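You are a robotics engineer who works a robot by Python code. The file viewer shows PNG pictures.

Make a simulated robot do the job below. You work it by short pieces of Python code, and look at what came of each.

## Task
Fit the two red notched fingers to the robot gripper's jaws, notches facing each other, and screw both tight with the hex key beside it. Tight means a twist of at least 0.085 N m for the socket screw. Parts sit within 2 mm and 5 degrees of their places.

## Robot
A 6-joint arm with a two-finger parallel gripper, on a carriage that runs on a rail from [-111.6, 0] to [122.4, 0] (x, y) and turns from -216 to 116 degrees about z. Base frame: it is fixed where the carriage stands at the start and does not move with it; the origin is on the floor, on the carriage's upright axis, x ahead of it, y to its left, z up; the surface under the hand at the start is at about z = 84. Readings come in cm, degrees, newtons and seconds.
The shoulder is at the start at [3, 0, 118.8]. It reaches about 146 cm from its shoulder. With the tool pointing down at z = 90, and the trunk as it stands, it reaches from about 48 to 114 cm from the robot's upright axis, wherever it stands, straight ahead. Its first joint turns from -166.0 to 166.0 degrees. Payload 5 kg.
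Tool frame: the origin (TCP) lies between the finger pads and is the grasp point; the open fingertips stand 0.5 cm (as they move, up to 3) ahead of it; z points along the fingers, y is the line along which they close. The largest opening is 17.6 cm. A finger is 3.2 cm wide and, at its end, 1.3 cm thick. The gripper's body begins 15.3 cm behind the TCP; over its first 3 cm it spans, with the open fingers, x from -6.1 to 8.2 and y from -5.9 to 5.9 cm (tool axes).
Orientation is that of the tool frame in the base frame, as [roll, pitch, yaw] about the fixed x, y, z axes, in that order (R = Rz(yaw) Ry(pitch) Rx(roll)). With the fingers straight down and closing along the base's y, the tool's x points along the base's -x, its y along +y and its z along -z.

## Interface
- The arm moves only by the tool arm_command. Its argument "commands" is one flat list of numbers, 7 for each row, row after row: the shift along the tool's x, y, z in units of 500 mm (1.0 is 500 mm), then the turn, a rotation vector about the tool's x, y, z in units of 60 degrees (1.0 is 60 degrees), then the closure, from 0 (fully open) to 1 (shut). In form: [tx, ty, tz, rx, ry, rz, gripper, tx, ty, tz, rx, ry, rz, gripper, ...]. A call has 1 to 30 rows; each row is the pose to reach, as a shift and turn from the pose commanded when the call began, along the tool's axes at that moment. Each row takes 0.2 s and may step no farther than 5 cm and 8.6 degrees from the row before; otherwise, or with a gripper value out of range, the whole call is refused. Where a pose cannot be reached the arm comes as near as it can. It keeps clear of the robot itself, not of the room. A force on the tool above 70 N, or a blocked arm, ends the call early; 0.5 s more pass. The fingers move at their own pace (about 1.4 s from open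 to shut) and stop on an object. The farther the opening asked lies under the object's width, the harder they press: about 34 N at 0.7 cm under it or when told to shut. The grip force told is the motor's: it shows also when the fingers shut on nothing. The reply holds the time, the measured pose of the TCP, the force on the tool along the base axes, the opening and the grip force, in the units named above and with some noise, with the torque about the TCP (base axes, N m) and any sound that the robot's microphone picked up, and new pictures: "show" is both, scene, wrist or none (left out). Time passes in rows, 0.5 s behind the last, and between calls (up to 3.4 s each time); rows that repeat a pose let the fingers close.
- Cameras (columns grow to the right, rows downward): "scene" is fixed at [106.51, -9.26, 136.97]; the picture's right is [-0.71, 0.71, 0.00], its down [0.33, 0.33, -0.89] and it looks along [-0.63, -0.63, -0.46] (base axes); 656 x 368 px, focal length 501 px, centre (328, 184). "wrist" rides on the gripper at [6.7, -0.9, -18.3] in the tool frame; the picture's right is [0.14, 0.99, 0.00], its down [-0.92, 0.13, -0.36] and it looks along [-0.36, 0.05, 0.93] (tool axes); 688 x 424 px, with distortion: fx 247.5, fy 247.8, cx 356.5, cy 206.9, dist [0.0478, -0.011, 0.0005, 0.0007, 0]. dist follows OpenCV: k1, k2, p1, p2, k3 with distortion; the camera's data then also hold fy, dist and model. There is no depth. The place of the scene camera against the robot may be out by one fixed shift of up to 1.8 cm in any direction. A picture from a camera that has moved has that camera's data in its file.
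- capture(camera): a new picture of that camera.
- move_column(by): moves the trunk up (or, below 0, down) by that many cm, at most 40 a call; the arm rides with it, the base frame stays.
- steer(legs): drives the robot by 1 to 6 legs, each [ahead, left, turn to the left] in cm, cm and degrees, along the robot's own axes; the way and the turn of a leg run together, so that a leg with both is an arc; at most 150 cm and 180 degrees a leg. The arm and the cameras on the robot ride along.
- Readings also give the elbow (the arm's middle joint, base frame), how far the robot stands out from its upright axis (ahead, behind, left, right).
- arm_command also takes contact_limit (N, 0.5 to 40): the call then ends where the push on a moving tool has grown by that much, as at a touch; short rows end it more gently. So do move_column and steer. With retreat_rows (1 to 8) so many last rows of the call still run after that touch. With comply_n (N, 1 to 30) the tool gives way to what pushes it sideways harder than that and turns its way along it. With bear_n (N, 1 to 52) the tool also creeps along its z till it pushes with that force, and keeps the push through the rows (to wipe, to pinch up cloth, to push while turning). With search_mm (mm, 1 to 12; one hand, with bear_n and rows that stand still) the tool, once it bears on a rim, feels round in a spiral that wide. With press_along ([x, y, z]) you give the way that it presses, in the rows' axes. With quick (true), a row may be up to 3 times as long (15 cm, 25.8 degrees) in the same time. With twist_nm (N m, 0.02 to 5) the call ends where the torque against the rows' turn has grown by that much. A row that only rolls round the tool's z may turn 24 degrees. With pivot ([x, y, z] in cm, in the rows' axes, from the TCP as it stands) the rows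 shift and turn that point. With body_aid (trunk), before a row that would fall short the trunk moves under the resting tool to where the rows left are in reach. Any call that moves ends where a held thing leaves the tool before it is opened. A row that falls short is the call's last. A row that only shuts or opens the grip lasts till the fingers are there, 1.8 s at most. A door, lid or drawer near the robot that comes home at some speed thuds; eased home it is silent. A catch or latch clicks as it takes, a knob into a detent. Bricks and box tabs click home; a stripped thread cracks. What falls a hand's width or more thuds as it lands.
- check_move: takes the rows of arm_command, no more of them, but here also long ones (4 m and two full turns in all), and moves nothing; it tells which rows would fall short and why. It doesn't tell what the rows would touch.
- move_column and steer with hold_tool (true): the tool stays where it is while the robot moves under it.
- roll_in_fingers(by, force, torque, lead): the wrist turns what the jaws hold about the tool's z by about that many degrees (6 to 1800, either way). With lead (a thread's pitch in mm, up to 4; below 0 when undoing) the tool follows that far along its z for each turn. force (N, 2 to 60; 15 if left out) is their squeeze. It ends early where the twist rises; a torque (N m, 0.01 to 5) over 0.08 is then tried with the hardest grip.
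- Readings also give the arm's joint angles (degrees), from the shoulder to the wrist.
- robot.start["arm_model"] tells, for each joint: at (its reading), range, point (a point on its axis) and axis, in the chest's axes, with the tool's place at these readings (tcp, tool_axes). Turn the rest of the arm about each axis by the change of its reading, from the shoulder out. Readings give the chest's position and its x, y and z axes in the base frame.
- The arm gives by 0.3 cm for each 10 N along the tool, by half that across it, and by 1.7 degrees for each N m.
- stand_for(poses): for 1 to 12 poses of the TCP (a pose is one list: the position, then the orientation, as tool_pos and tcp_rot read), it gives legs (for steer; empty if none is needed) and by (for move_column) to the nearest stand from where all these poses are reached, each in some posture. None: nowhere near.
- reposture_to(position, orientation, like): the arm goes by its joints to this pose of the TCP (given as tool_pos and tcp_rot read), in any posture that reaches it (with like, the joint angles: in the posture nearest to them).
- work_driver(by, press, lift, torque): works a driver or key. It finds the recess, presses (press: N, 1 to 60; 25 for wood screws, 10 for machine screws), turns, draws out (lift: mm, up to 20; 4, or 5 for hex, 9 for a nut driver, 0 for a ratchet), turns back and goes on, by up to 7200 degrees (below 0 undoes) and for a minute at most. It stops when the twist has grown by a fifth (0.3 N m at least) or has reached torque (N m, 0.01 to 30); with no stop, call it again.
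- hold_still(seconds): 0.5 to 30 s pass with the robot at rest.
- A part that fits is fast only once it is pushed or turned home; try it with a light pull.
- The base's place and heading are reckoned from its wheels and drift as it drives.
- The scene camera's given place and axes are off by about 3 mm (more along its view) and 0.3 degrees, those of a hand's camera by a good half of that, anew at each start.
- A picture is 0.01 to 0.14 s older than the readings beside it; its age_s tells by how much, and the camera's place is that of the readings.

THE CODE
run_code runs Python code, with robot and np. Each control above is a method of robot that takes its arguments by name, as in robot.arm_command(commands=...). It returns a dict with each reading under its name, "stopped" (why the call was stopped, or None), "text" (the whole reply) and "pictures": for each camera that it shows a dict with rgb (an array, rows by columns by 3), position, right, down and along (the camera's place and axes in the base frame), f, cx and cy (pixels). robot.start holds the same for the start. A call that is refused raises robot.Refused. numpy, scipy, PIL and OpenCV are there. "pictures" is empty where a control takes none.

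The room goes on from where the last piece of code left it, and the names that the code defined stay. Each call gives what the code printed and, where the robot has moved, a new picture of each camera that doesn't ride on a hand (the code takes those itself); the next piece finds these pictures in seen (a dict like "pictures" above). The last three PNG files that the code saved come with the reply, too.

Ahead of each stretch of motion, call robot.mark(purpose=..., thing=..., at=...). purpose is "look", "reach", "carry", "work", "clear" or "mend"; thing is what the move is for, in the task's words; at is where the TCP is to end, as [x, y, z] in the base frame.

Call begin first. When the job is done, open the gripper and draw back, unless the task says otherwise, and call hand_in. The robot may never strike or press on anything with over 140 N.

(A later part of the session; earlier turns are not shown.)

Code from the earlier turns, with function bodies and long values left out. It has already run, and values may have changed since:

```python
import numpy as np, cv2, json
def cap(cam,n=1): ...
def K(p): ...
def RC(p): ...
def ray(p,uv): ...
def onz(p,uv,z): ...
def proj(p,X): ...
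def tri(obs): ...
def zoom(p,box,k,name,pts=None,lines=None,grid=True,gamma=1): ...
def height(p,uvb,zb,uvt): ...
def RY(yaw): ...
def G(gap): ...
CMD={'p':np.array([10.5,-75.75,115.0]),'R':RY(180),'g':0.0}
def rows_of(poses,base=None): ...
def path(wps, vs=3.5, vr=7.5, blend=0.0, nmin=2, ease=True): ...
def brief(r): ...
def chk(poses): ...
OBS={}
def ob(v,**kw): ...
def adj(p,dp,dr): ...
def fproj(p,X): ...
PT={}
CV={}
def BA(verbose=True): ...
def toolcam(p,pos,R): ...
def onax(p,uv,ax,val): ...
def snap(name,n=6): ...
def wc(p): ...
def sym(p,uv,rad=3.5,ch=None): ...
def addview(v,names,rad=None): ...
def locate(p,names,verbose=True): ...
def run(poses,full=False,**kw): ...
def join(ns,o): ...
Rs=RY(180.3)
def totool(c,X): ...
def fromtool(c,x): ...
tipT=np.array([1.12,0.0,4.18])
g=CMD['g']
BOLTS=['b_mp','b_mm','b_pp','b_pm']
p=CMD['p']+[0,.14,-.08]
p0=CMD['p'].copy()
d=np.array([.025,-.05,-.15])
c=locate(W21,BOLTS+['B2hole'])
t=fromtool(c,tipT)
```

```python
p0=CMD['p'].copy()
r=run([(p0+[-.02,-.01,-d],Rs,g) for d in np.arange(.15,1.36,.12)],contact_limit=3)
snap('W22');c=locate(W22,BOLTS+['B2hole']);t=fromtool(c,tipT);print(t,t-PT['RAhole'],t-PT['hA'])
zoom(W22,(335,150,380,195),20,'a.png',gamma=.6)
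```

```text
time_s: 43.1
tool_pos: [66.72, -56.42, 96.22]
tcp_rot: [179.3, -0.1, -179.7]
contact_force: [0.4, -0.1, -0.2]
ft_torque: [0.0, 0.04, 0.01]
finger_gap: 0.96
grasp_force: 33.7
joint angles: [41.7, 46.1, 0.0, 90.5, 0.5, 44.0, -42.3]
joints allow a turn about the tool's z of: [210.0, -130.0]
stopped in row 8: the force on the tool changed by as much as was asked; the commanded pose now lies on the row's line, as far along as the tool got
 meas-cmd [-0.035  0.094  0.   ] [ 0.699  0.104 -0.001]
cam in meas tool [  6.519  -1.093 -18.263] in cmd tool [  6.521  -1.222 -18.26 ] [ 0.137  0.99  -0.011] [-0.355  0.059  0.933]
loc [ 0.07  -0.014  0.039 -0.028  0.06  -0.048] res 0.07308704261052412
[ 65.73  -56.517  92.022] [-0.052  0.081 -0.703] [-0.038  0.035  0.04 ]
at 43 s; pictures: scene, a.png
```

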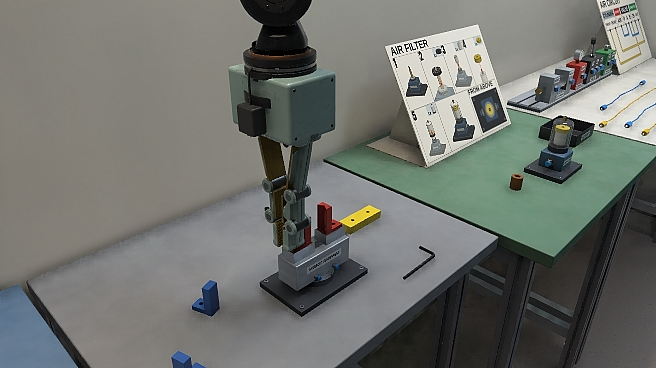

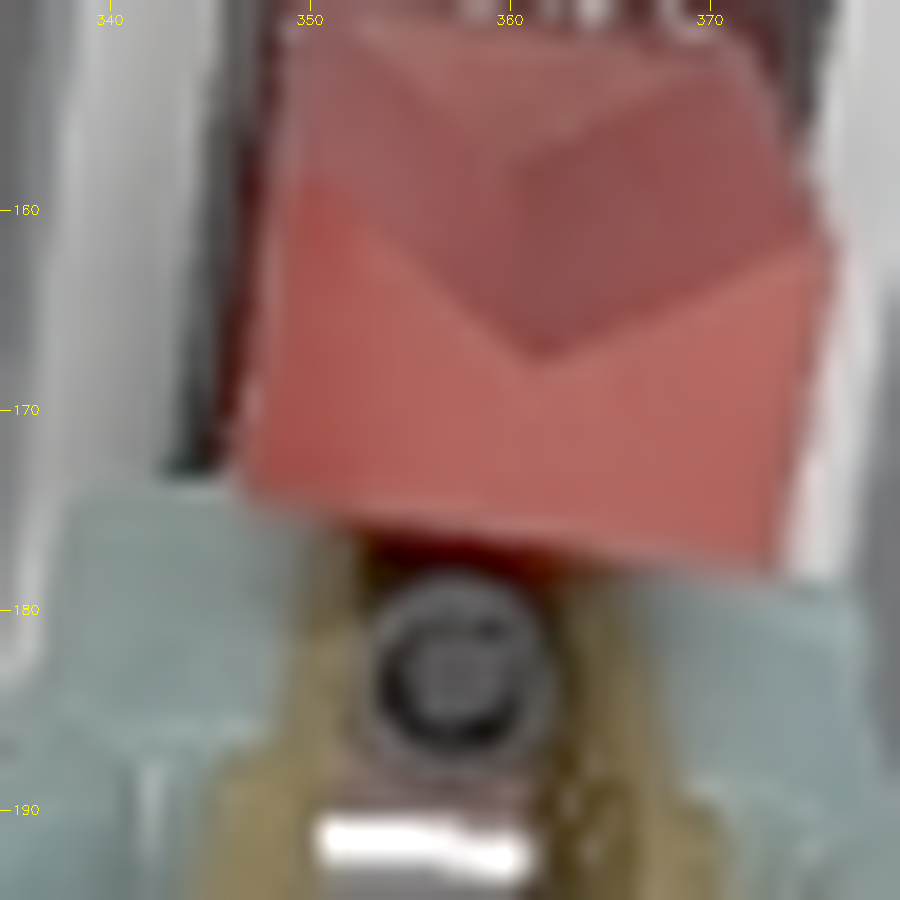

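```python
p=CMD['p'].copy()
robot.mark(purpose='clear',thing='first socket screw',at=list(map(float,p+[0.3,0,4.8])))
r=run([(p,Rs,G(2.3))])
snap('W23')
r=run([(p+[x,0,d],Rs,G(2.3)) for x,d in((.05,.8),(.2,2.6),(.3,4.8))])
snap('W24');S24=cap('scene',8)
zoom(W23,(335,150,380,195),16,'a1.png',gamma=.6);zoom(W24,(335,140,380,185),16,'a2.png',gamma=.6);join(['a1.png','a2.png'],'a.png');zoom(S24,(275,220,315,260),20,'b.png',gamma=.6)
```

```text
{'stopped': None, 'time_s': 43.8, 'tool_pos': [66.62, -56.5, 96.14], 'tcp_rot': [-180.0, -0.1, -179.7], 'contact_force': [1.7, 0.1, -0.1], 'ft_torque': [-0.02, 0.05, 0.02], 'finger_gap': 2.34, 'grasp_force': 0.1, 'joint angles': [41.6, 45.9, 0.0, 91.0, -0.2, 43.2, -41.7]}
 meas-cmd [-0.135  0.014 -0.08 ] [-0.001  0.1    0.   ]
cam in meas tool [  6.568  -1.056 -18.409] in cmd tool [  6.671  -1.041 -18.34 ] [ 0.138  0.991 -0.   ] [-0.356  0.05   0.933]
{'stopped': None, 'time_s': 44.9, 'tool_pos': [66.94, -56.54, 100.88], 'tcp_rot': [-179.9, -0.1, -179.7], 'contact_force': [-0.1, -0.6, 0.6], 'ft_torque': [0.0, 0.0, 0.0], 'finger_gap': 2.34, 'grasp_force': 0.0, 'joint angles': [41.4, 43.2, 0.0, 89.8, -0.3, 47.0, -41.5]}
 meas-cmd [-0.115 -0.026 -0.14 ] [-0.101  0.099  0.   ]
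cam in meas tool [  6.587  -0.898 -18.287] in cmd tool [  6.67   -0.891 -18.16 ] [0.138 0.99  0.003] [-0.357  0.047  0.933]
at 45 s; pictures: scene, a.png, b.png
```

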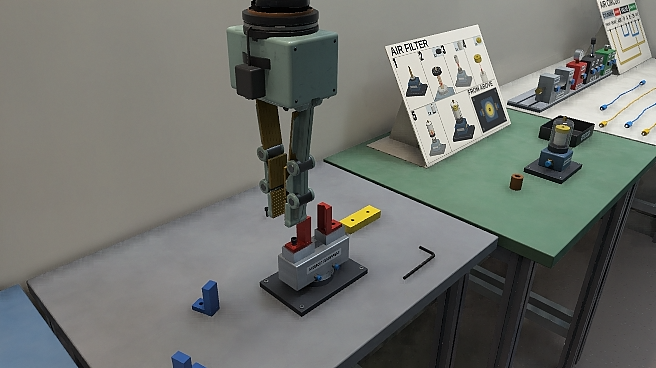

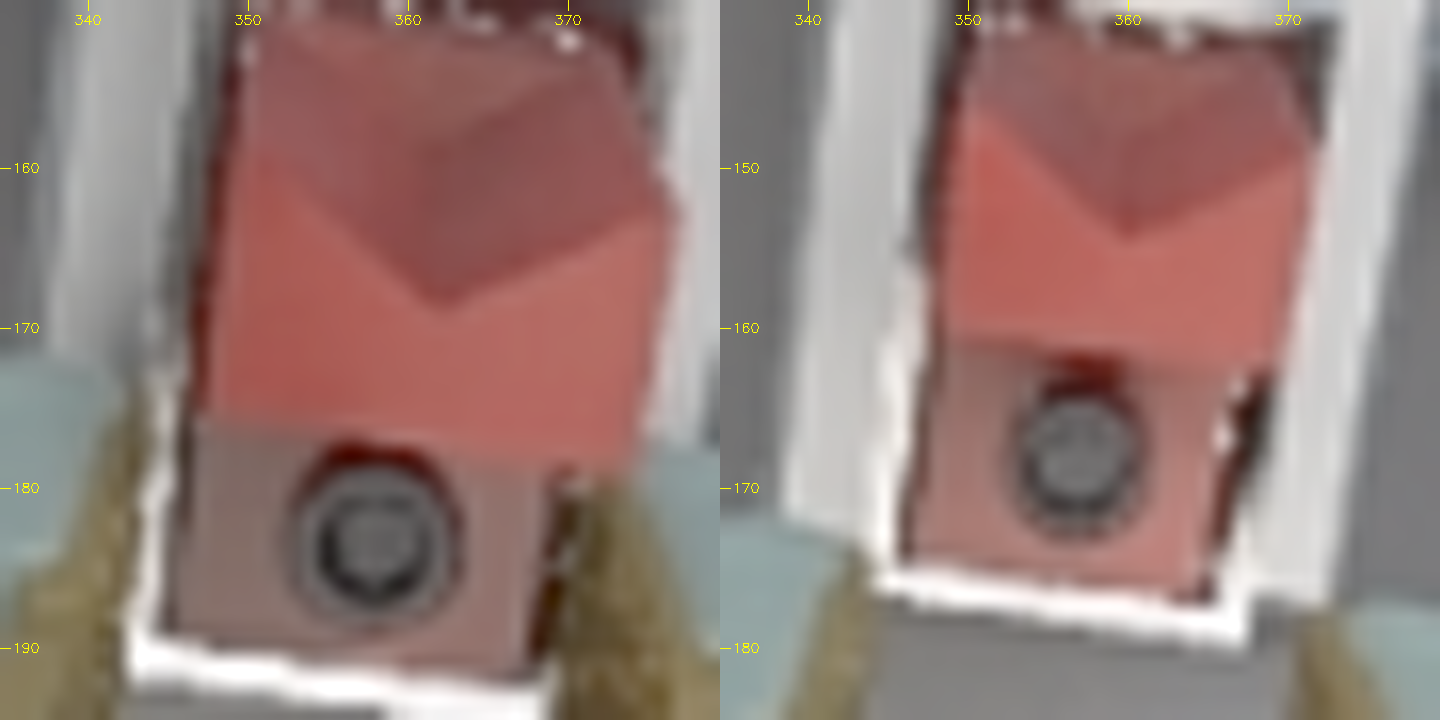

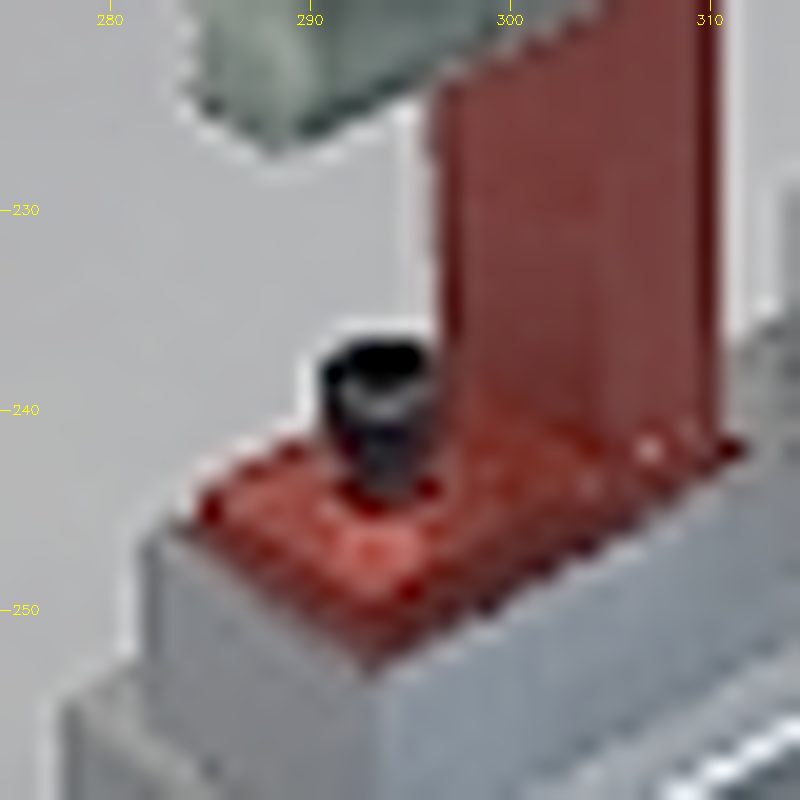

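```python
addview('W23',BOLTS+['B2hole']);addview('W24',BOLTS+['B2hole'])
ob('S',SA=(293.6,237.7));ob('W23',SA=(357.9,183.8));ob('W24',SA=(356.9,168.9))
BA(['hA','hB','SA','s2head'])
Rs=RY(0.3);pg=np.array([PT['s2head'][0]-1.05-.08,PT['s2head'][1]+.1,88.15])
robot.mark(purpose='reach',thing='second socket screw',at=list(map(float,pg)))
ps=path([((64.5,-62,101.3),RY(140),G(2.3)),(pg+[2,3,8],RY(35),G(2.3)),(pg+[0,0,3.2],Rs,G(2.3)),(pg+[0,0,1.8],Rs,G(2.3))],vs=2.5,vr=8.2,blend=1.5)
print(len(ps));r=run(ps)
snap('W25');zoom(W25,(335,160,385,210),16,'a.png',gamma=.7);zoom(W25,(0,0,688,424),2,'w.png')
```

```text
b_mp [412.352  65.407] [412.773  64.722] 0.061
b_mm [331.856  52.32 ] [331.967  51.503] 0.047
b_pp [387.899 188.366] [387.951 186.356] 0.714
b_pm [320.643 179.139] [320.54  178.891] 0.231
B2hole [360.159 297.693] [359.95 297.91] 0.125
b_mp [404.649  68.573] [404.18   69.057] 0.083
b_mm [335.379  57.354] [335.246  57.843] 0.064
b_pp [384.142 176.507] [384.071 175.035] 0.758
b_pm [324.977 168.175] [324.67  168.517] 0.073
B2hole [359.718 276.378] [359.501 276.617] 0.086
cost 48.162288835512 wrist [ 0.096 -0.101 -0.078 -0.008  0.016 -0.015] +- [0.04  0.068 0.147 0.068 0.065 0.063] scene [ 0.074  1.353  0.444 -0.076  0.155 -0.43 ]
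s2head [ 54.503 -77.581  85.809] +- [0.05  0.051 0.174] maxres 0.2
hA [ 65.769 -56.555  91.99 ] +- [0.038 0.035 0.169] maxres 0.13
hB [ 57.383 -56.58   91.992] +- [0.05  0.034 0.185] maxres 0.23
SA [ 65.738 -56.565  93.908] +- [0.036 0.034 0.177] maxres 0.09
25
{'stopped': None, 'time_s': 50.4, 'tool_pos': [53.32, -77.39, 89.86], 'tcp_rot': [-179.8, 0.1, 0.2], 'contact_force': [0.0, -0.9, 0.2], 'ft_torque': [-0.04, 0.0, -0.02], 'finger_gap': 2.34, 'grasp_force': 0.0, 'joint angles': [57.0, 54.5, 0.0, 79.6, 0.1, 46.1, 122.8]}
 meas-cmd [-0.053  0.091 -0.09 ] [ 0.2    0.101 -0.1  ]
cam in meas tool [  6.83   -0.75  -18.369] in cmd tool [  6.811  -0.765 -18.27 ] [0.135 0.991 0.005] [-0.361  0.045  0.932]
at 50 s; pictures: scene, a.png, w.png
```

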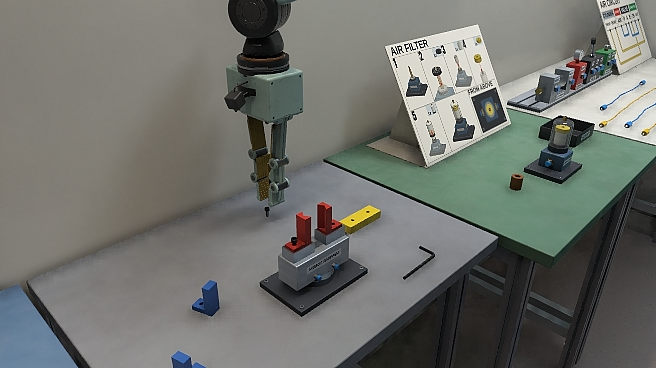

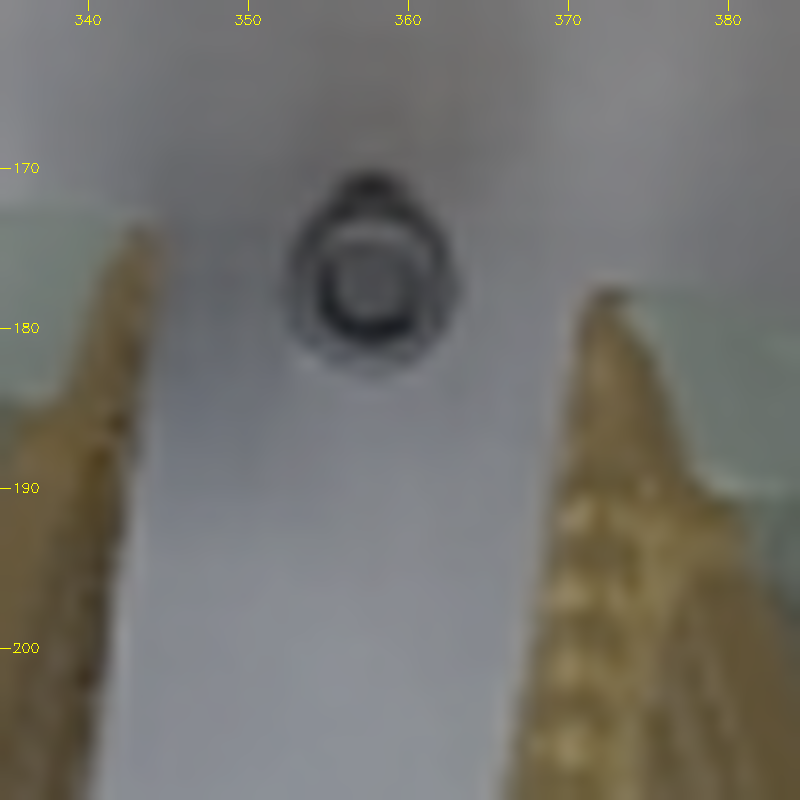

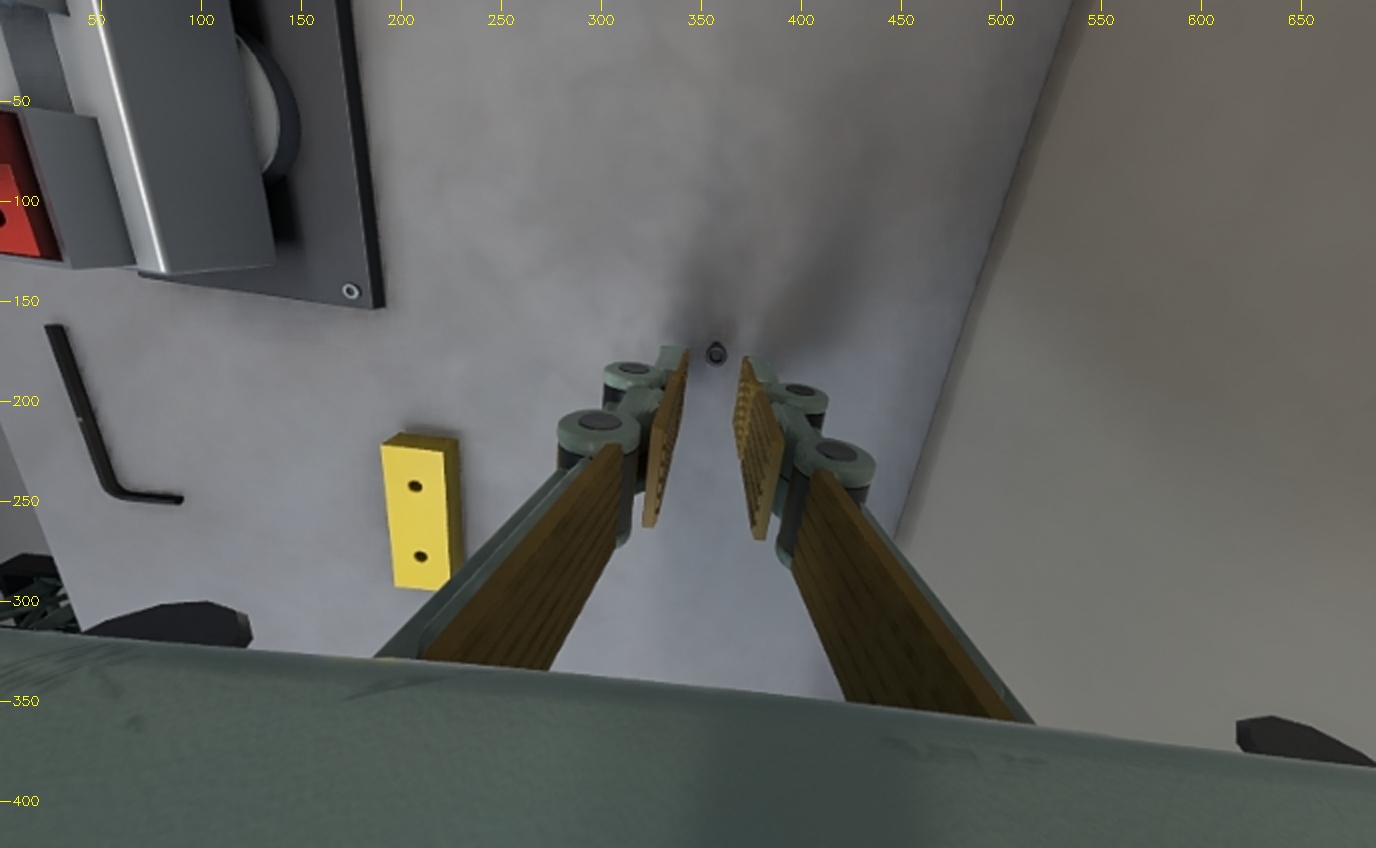

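```python
addview('W25',['b_mm','yh1','yh2']);ob('W25',s2head=(357.7,177.9))
BA(['s2head','yh1','yh2'])
e=totool(CV['W25'],PT['s2head']);print(e)
pg=CMD['p']+Rs.apply(e-[1.08,0,2.25])
r=run(path([(pg,Rs,G(2.3))],vs=1.2))
snap('W26');c=locate(W26,['b_mm','yh1','yh2']);print(totool(c,PT['s2head']))
zoom(W26,(335,160,385,210),16,'a.png',gamma=.7,pts=fproj(c,PT['s2head']))
```

```text
b_mm [174.216 145.308] [174.503 145.25 ] 0.184
yh1 [209.206 277.798] [209.937 277.799] 0.029
yh2 [206.573 242.733] [207.135 242.646] 0.023
cost 48.9413081659886 wrist [ 0.091 -0.107 -0.079 -0.019  0.02  -0.022] +- [0.039 0.067 0.147 0.063 0.064 0.059] scene [ 0.083  1.346  0.449 -0.082  0.147 -0.429]
yh1 [ 40.945 -63.129  85.43 ] +- [0.038 0.029 0.166] maxres 0.09
yh2 [ 45.341 -63.117  85.418] +- [0.033 0.027 0.165] maxres 0.11
s2head [ 54.505 -77.578  85.809] +- [0.04  0.039 0.171] maxres 0.21
[1.096 0.072 4.204]
{'stopped': None, 'time_s': 51.5, 'tool_pos': [53.38, -77.58, 88.08], 'tcp_rot': [-179.8, 0.1, 0.2], 'contact_force': [0.5, 0.1, -0.2], 'ft_torque': [0.0, 0.03, -0.02], 'finger_gap': 2.34, 'grasp_force': 0.1, 'joint angles': [57.0, 55.9, 0.0, 79.2, 0.1, 45.2, 122.8]}
 meas-cmd [-0.009 -0.028  0.084] [ 0.2    0.101 -0.1  ]
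cam in meas tool [  6.781  -0.78  -18.219] in cmd tool [  6.805  -0.677 -18.294] [0.134 0.991 0.005] [-0.361  0.044  0.932]
skip b_mm [-0.226  1.692] 0.3632607058826157
loc [ 0.004 -0.116  0.005  0.02   0.013  0.028] res 0.07683759627329323
[ 0.975 -0.086  2.221]
at 52 s; pictures: scene, a.png
```

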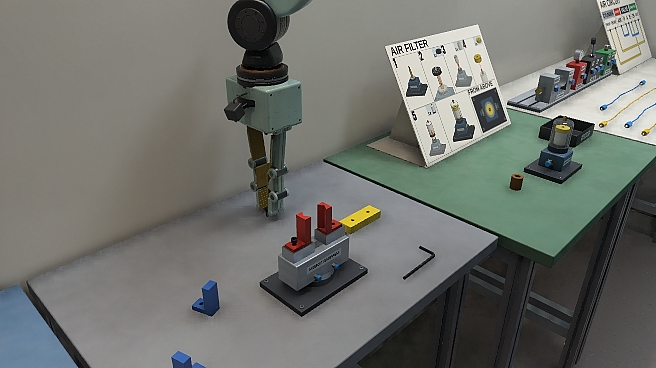

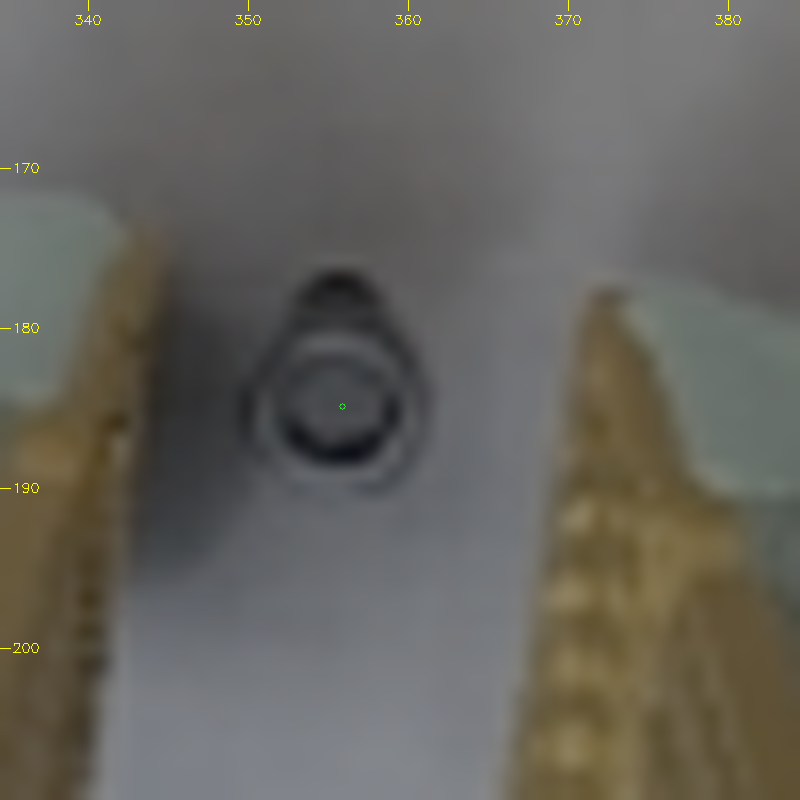

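```python
pg=CMD['p']+[-.04,.065,0]
r=run([(pg,Rs,G(2.3)),(pg,Rs,G(0.2)),(pg,Rs,G(0.2))])
snap('W27');c=locate(W27,['b_mm','yh1','yh2']);print(totool(c,PT['s2head']))
zoom(W27,(335,160,385,210),16,'a.png',gamma=.7,pts=fproj(c,PT['s2head']))
```

```text
{'stopped': None, 'time_s': 52.6, 'tool_pos': [53.31, -77.58, 88.01], 'tcp_rot': [-179.8, 0.1, 0.2], 'contact_force': [0.1, -0.3, -0.2], 'ft_torque': [0.0, -0.02, 0.0], 'finger_gap': 0.97, 'grasp_force': 33.6, 'joint angles': [57.0, 55.8, 0.0, 79.5, 0.1, 44.9, 122.8]}
 meas-cmd [-0.039 -0.093  0.014] [ 0.2    0.101 -0.1  ]
cam in meas tool [  6.811  -0.91  -18.289] in cmd tool [  6.805  -0.742 -18.294] [0.135 0.991 0.004] [-0.36   0.046  0.932]
skip b_mm [-1.175  1.329] 0.4713553017629408
loc [ 0.03  -0.097  0.042  0.027  0.029  0.038] res 0.023572047689469855
[ 1.024 -0.026  2.189]
at 53 s; pictures: scene, a.png
```

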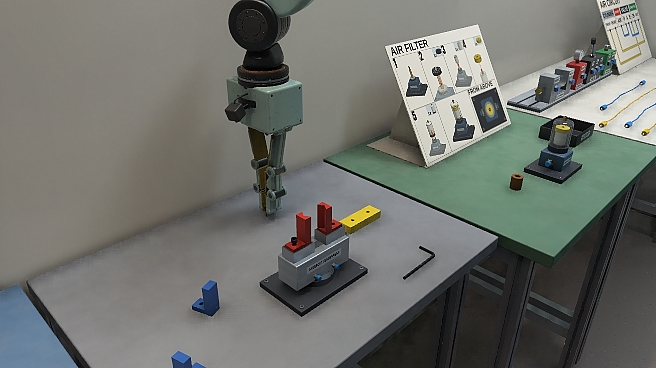

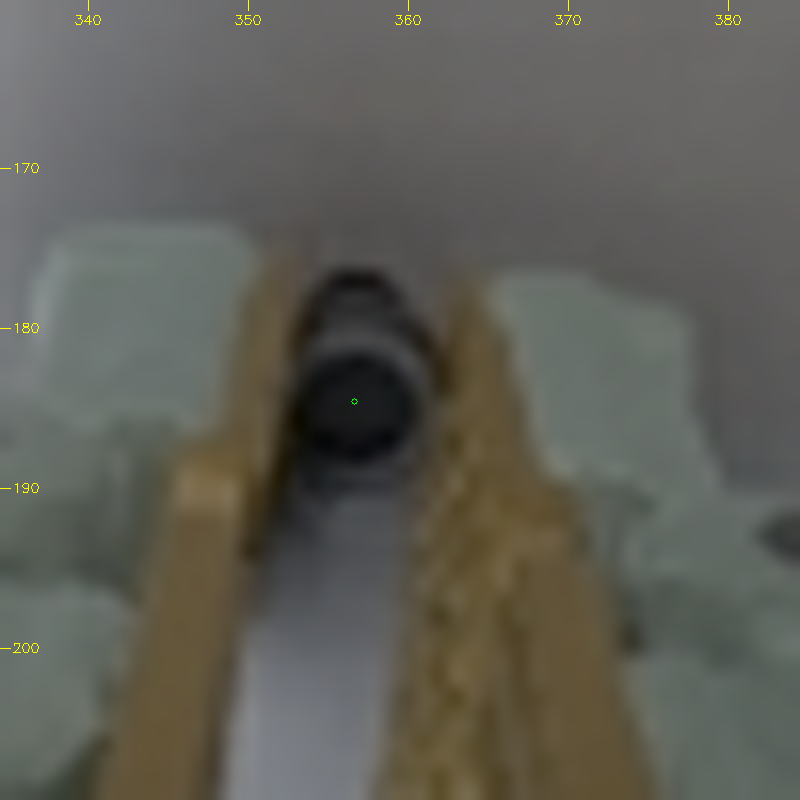

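```python
tipT=np.array([0.985,-0.02,4.14]);g=CMD['g']
aim=(PT['RBhole']+PT['hB'])/2;aim[2]=92.74
pS=aim-Rs.apply(tipT)-[.12,-.1,0]
robot.mark(purpose='carry',thing='second socket screw',at=list(map(float,pS+[0,0,-.8])))
ps=path([(pg+[0,0,3],Rs,g),(pS+[-1,-7,2.8],Rs,g),(pS+[-.3,-.5,3.0],Rs,g),(pS+[0,0,1.3],Rs,g)],vs=2.6,blend=0.7)+[(pS+[0,0,.95],Rs,g),(pS+[0,0,.75],Rs,g)]
r=run(ps)
snap('W28');addview('W28',BOLTS+['yh1','yh2']);BA(['hB','RBhole'])
c=CV['W28'];t=fromtool(c,tipT);print(t,t-PT['RBhole'],t-PT['hB'])
zoom(W28,(0,0,688,424),2,'w.png');zoom(W28,(330,145,390,205),16,'a.png',gamma=.7)
```

```text
{'stopped': None, 'time_s': 55.9, 'tool_pos': [56.39, -56.45, 97.62], 'tcp_rot': [-179.8, 0.1, 0.2], 'contact_force': [0.7, 0.6, -0.3], 'ft_torque': [0.01, -0.04, -0.01], 'finger_gap': 0.97, 'grasp_force': 33.9, 'joint angles': [46.7, 40.3, 0.0, 102.0, 0.1, 37.9, 133.1]}
 meas-cmd [ 0.095  0.068 -0.01 ] [ 0.2    0.101 -0.1  ]
cam in meas tool [  6.711  -0.85  -18.299] in cmd tool [  6.84   -0.842 -18.28 ] [0.136 0.991 0.003] [-0.361  0.046  0.932]
b_mp [322.381 176.036] [321.807 176.502] 0.231
b_mm [386.942 184.787] [386.531 185.278] 0.18
b_pp [333.034  54.434] [332.426  54.915] 0.068
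b_pm [409.991  66.734] [409.333  67.136] 0.033
yh1 [385.469 277.655] [387.548 281.107] 0.525
yh2 [390.985 252.051] [394.642 257.082] 0.21
cost 125.43158148522251 wrist [ 0.109 -0.11  -0.083 -0.017 -0.003 -0.015] +- [0.039 0.067 0.148 0.063 0.064 0.058] scene [ 0.084  1.405  0.413 -0.034  0.147 -0.452]
hB [ 57.38  -56.583  92.002] +- [0.05  0.034 0.185] maxres 0.29
RBhole [ 57.41  -56.593  92.759] +- [0.024 0.023 0.165] maxres 0.09
[ 57.394 -56.528  93.49 ] [-0.016  0.065  0.731] [0.015 0.055 1.488]
at 56 s; pictures: scene, w.png, a.png
```

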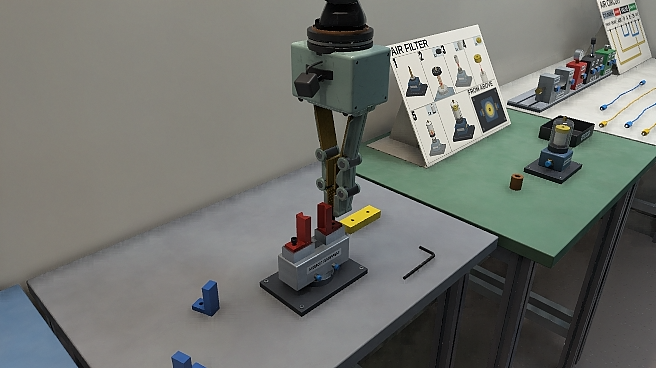

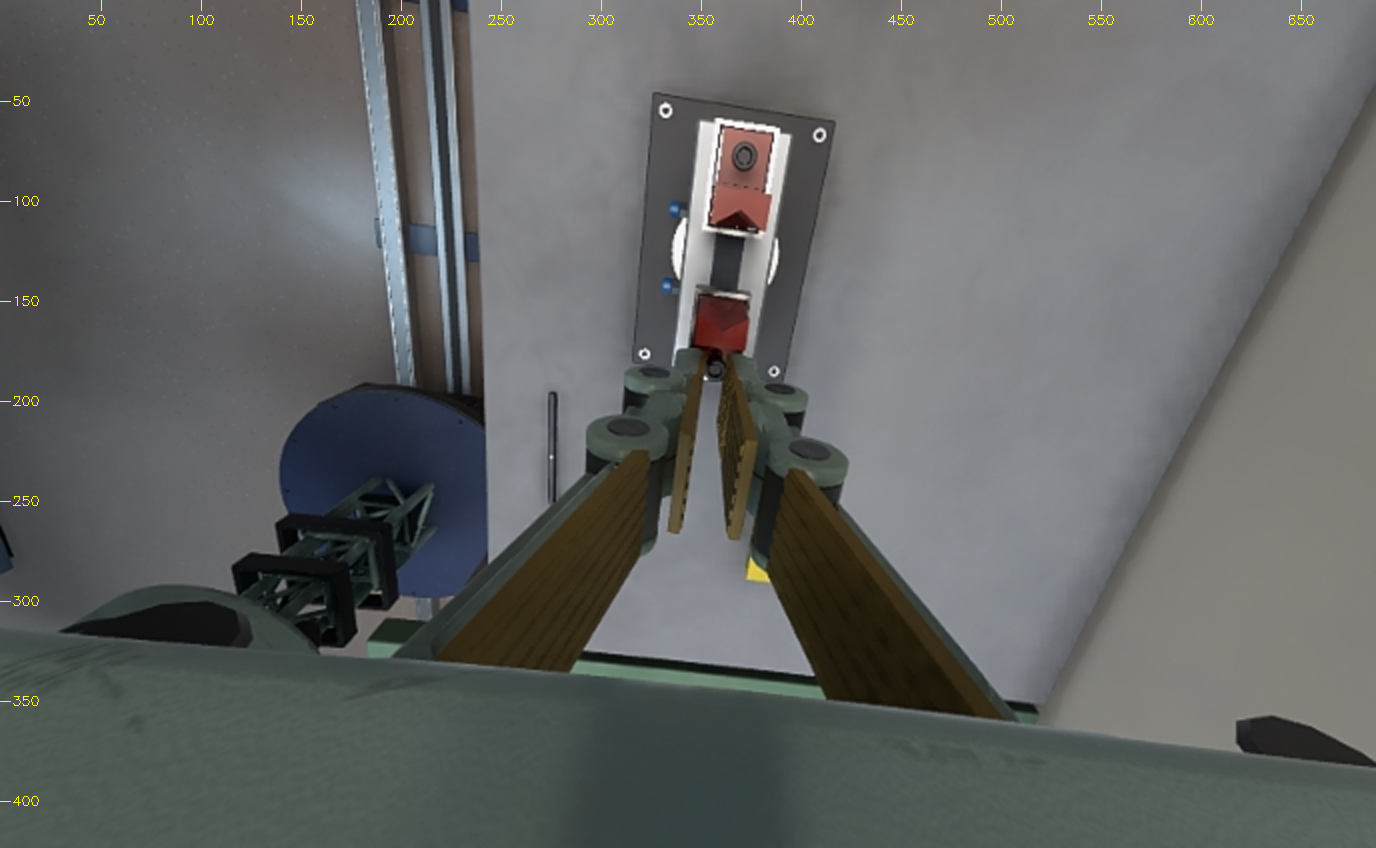

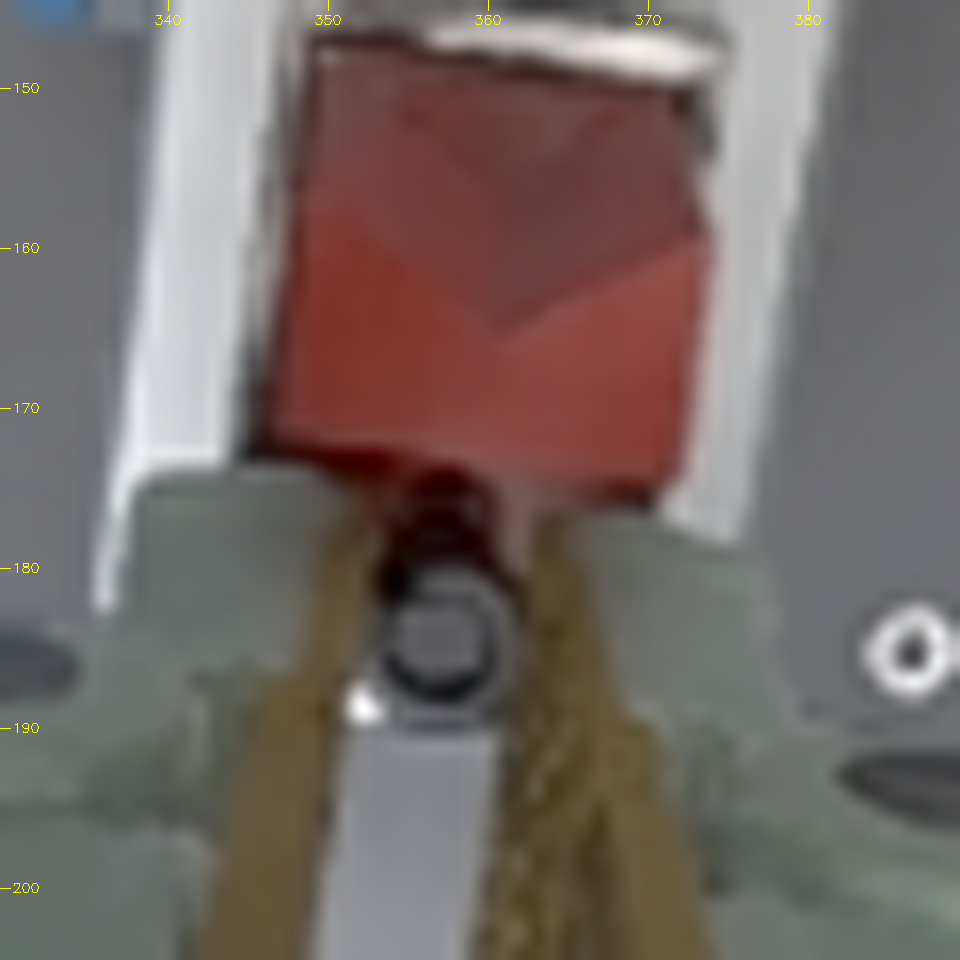

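```python
OBS['yh2'].pop('W28');u,q=sym(W28,(371.8,78),7);print(u,q);ob('W28',SA=u);BA(['hB','RBhole','SA'])
c=CV['W28'];t=fromtool(c,tipT);aim=(PT['RBhole']+PT['hB'])/2;e=t-aim;print(e)
p0=CMD['p'].copy();d=np.array([-e[0]*.6,-e[1]*.6,-.55])
r=run([(p0+d*f,Rs,g) for f in(.35,.7,1)])
snap('W29');c=locate(W29,BOLTS+['SA']);t=fromtool(c,tipT);print(t,t-PT['RBhole'],t-PT['hB'])
```

```text
[371.779  77.647] 0.9784475296464802
cost 50.67284819634667 wrist [ 0.098 -0.108 -0.082 -0.009  0.017 -0.017] +- [0.036 0.066 0.147 0.059 0.059 0.057] scene [ 0.088  1.343  0.421 -0.085  0.149 -0.428]
hB [ 57.378 -56.579  91.984] +- [0.049 0.034 0.185] maxres 0.24
RBhole [ 57.409 -56.596  92.746] +- [0.024 0.023 0.165] maxres 0.06
SA [ 65.739 -56.557  93.901] +- [0.028 0.027 0.177] maxres 0.1
[-0.     0.048  1.175]
{'stopped': None, 'time_s': 56.8, 'tool_pos': [56.21, -56.65, 97.17], 'tcp_rot': [-179.8, 0.1, 0.2], 'contact_force': [0.1, 0.9, 0.4], 'ft_torque': [-0.02, -0.04, -0.01], 'finger_gap': 0.97, 'grasp_force': 33.0, 'joint angles': [46.8, 40.7, 0.0, 102.0, 0.1, 37.5, 133.0]}
 meas-cmd [-0.085 -0.103  0.09 ] [ 0.2    0.101 -0.1  ]
cam in meas tool [  6.871  -0.869 -18.189] in cmd tool [  6.819  -0.691 -18.27 ] [0.134 0.991 0.004] [-0.36   0.045  0.932]
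skip SA [ 0.53  -0.309] 0.4483383738875025
loc [-0.024  0.02   0.006 -0.012  0.007 -0.024] res 0.07049033764768353
[ 57.323 -56.632  92.996] [-0.087 -0.036  0.251] [-0.056 -0.053  1.012]
at 57 s; pictures: scene
```

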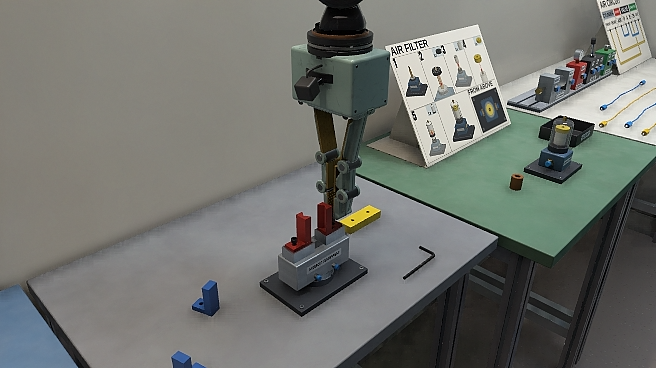

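```python
p0=CMD['p'].copy()
r=run([(p0+[.02,.008,-d],Rs,g) for d in np.arange(.1,1.46,.12)],contact_limit=3)
snap('W30');c=locate(W30,BOLTS);t=fromtool(c,tipT);print(t,t-PT['RBhole'],t-PT['hB'])
zoom(W30,(335,150,380,195),20,'a.png',gamma=.6)
```

```text
time_s: 59.3
tool_pos: [56.31, -56.5, 96.02]
tcp_rot: [-179.9, 0.1, 0.2]
contact_force: [0.4, 0.2, 0.0]
ft_torque: [0.04, 0.03, 0.04]
finger_gap: 0.97
grasp_force: 33.3
joint angles: [46.7, 41.3, 0.0, 102.4, 0.1, 36.4, 133.1]
joints allow a turn about the tool's z of: [40.0, -300.0]
stopped in row 10: the force on the tool changed by as much as was asked; the commanded pose now lies on the row's line, as far along as the tool got
 meas-cmd [-0.005  0.039  0.   ] [ 0.1  0.1 -0.1]
cam in meas tool [  6.781  -0.818 -18.33 ] in cmd tool [  6.81   -0.813 -18.32 ] [0.135 0.991 0.002] [-0.36   0.047  0.932]
loc [-0.016 -0.006  0.063 -0.022 -0.003 -0.011] res 0.05100327458724507
[ 57.333 -56.552  91.925] [-0.076  0.044 -0.82 ] [-0.045  0.027 -0.059]
at 59 s; pictures: scene, a.png
```

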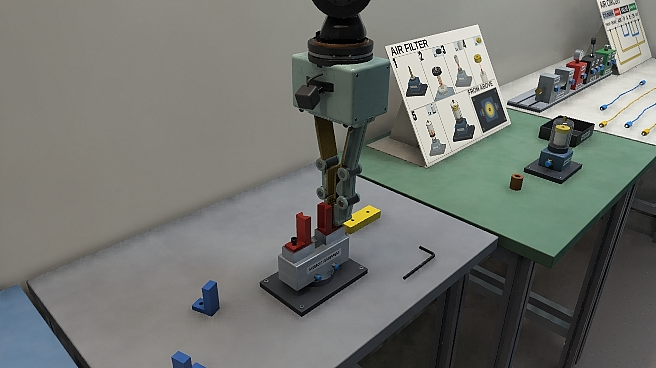

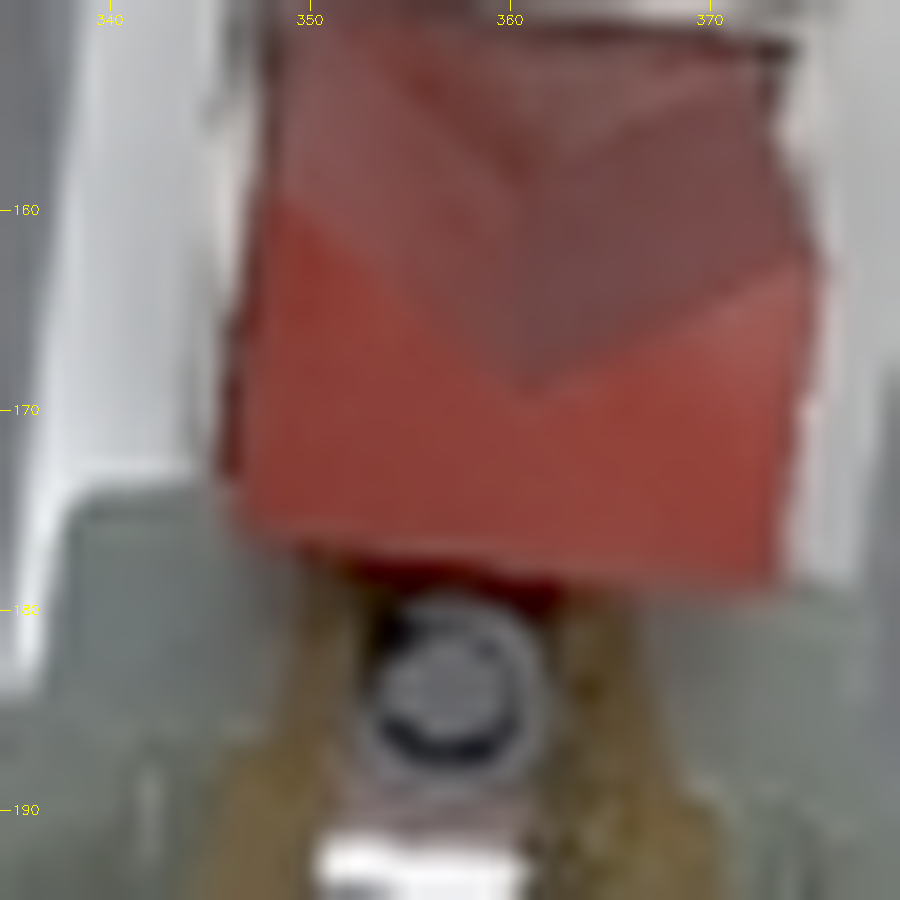

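```python
p=CMD['p'].copy()
robot.mark(purpose='clear',thing='second socket screw',at=list(map(float,p+[-0.3,0,4.8])))
r=run([(p,Rs,G(2.3))]+[(p+[-x,0,d],Rs,G(2.3)) for x,d in((.05,.8),(.2,2.6),(.3,4.8))])
snap('W31');S31=cap('scene',8)
zoom(W31,(335,140,380,185),16,'a1.png',gamma=.6);zoom(S31,(310,195,355,240),16,'a2.png',gamma=.6);join(['a1.png','a2.png'],'a.png')
zoom(W25,(10,150,105,265),9,'b1.png',gamma=.7);zoom(W15,(505,230,570,325),10,'b2.png',gamma=.7);join(['b1.png','b2.png'],'b.png')
zoom(W14,(295,0,345,65),14,'c1.png');zoom(W14,(425,10,480,120),9,'c2.png');zoom(W28,(260,185,295,260),12,'c3.png');join(['c1.png','c2.png','c3.png'],'c.png')
```

```text
{'stopped': None, 'time_s': 60.8, 'tool_pos': [56.1, -56.55, 100.74], 'tcp_rot': [-179.9, 0.0, 0.2], 'contact_force': [0.4, -1.1, -1.0], 'ft_torque': [0.04, 0.05, 0.01], 'finger_gap': 2.3, 'grasp_force': 0.1, 'joint angles': [46.8, 38.3, 0.0, 101.5, 0.1, 40.2, 133.0]}
 meas-cmd [ 0.085 -0.011 -0.08 ] [ 0.1  0.  -0.1]
cam in meas tool [  6.783  -0.798 -18.209] in cmd tool [  6.869  -0.743 -18.13 ] [0.134 0.991 0.001] [-0.359  0.047  0.932]
at 61 s; pictures: scene, a.png, b.png, c.png
```

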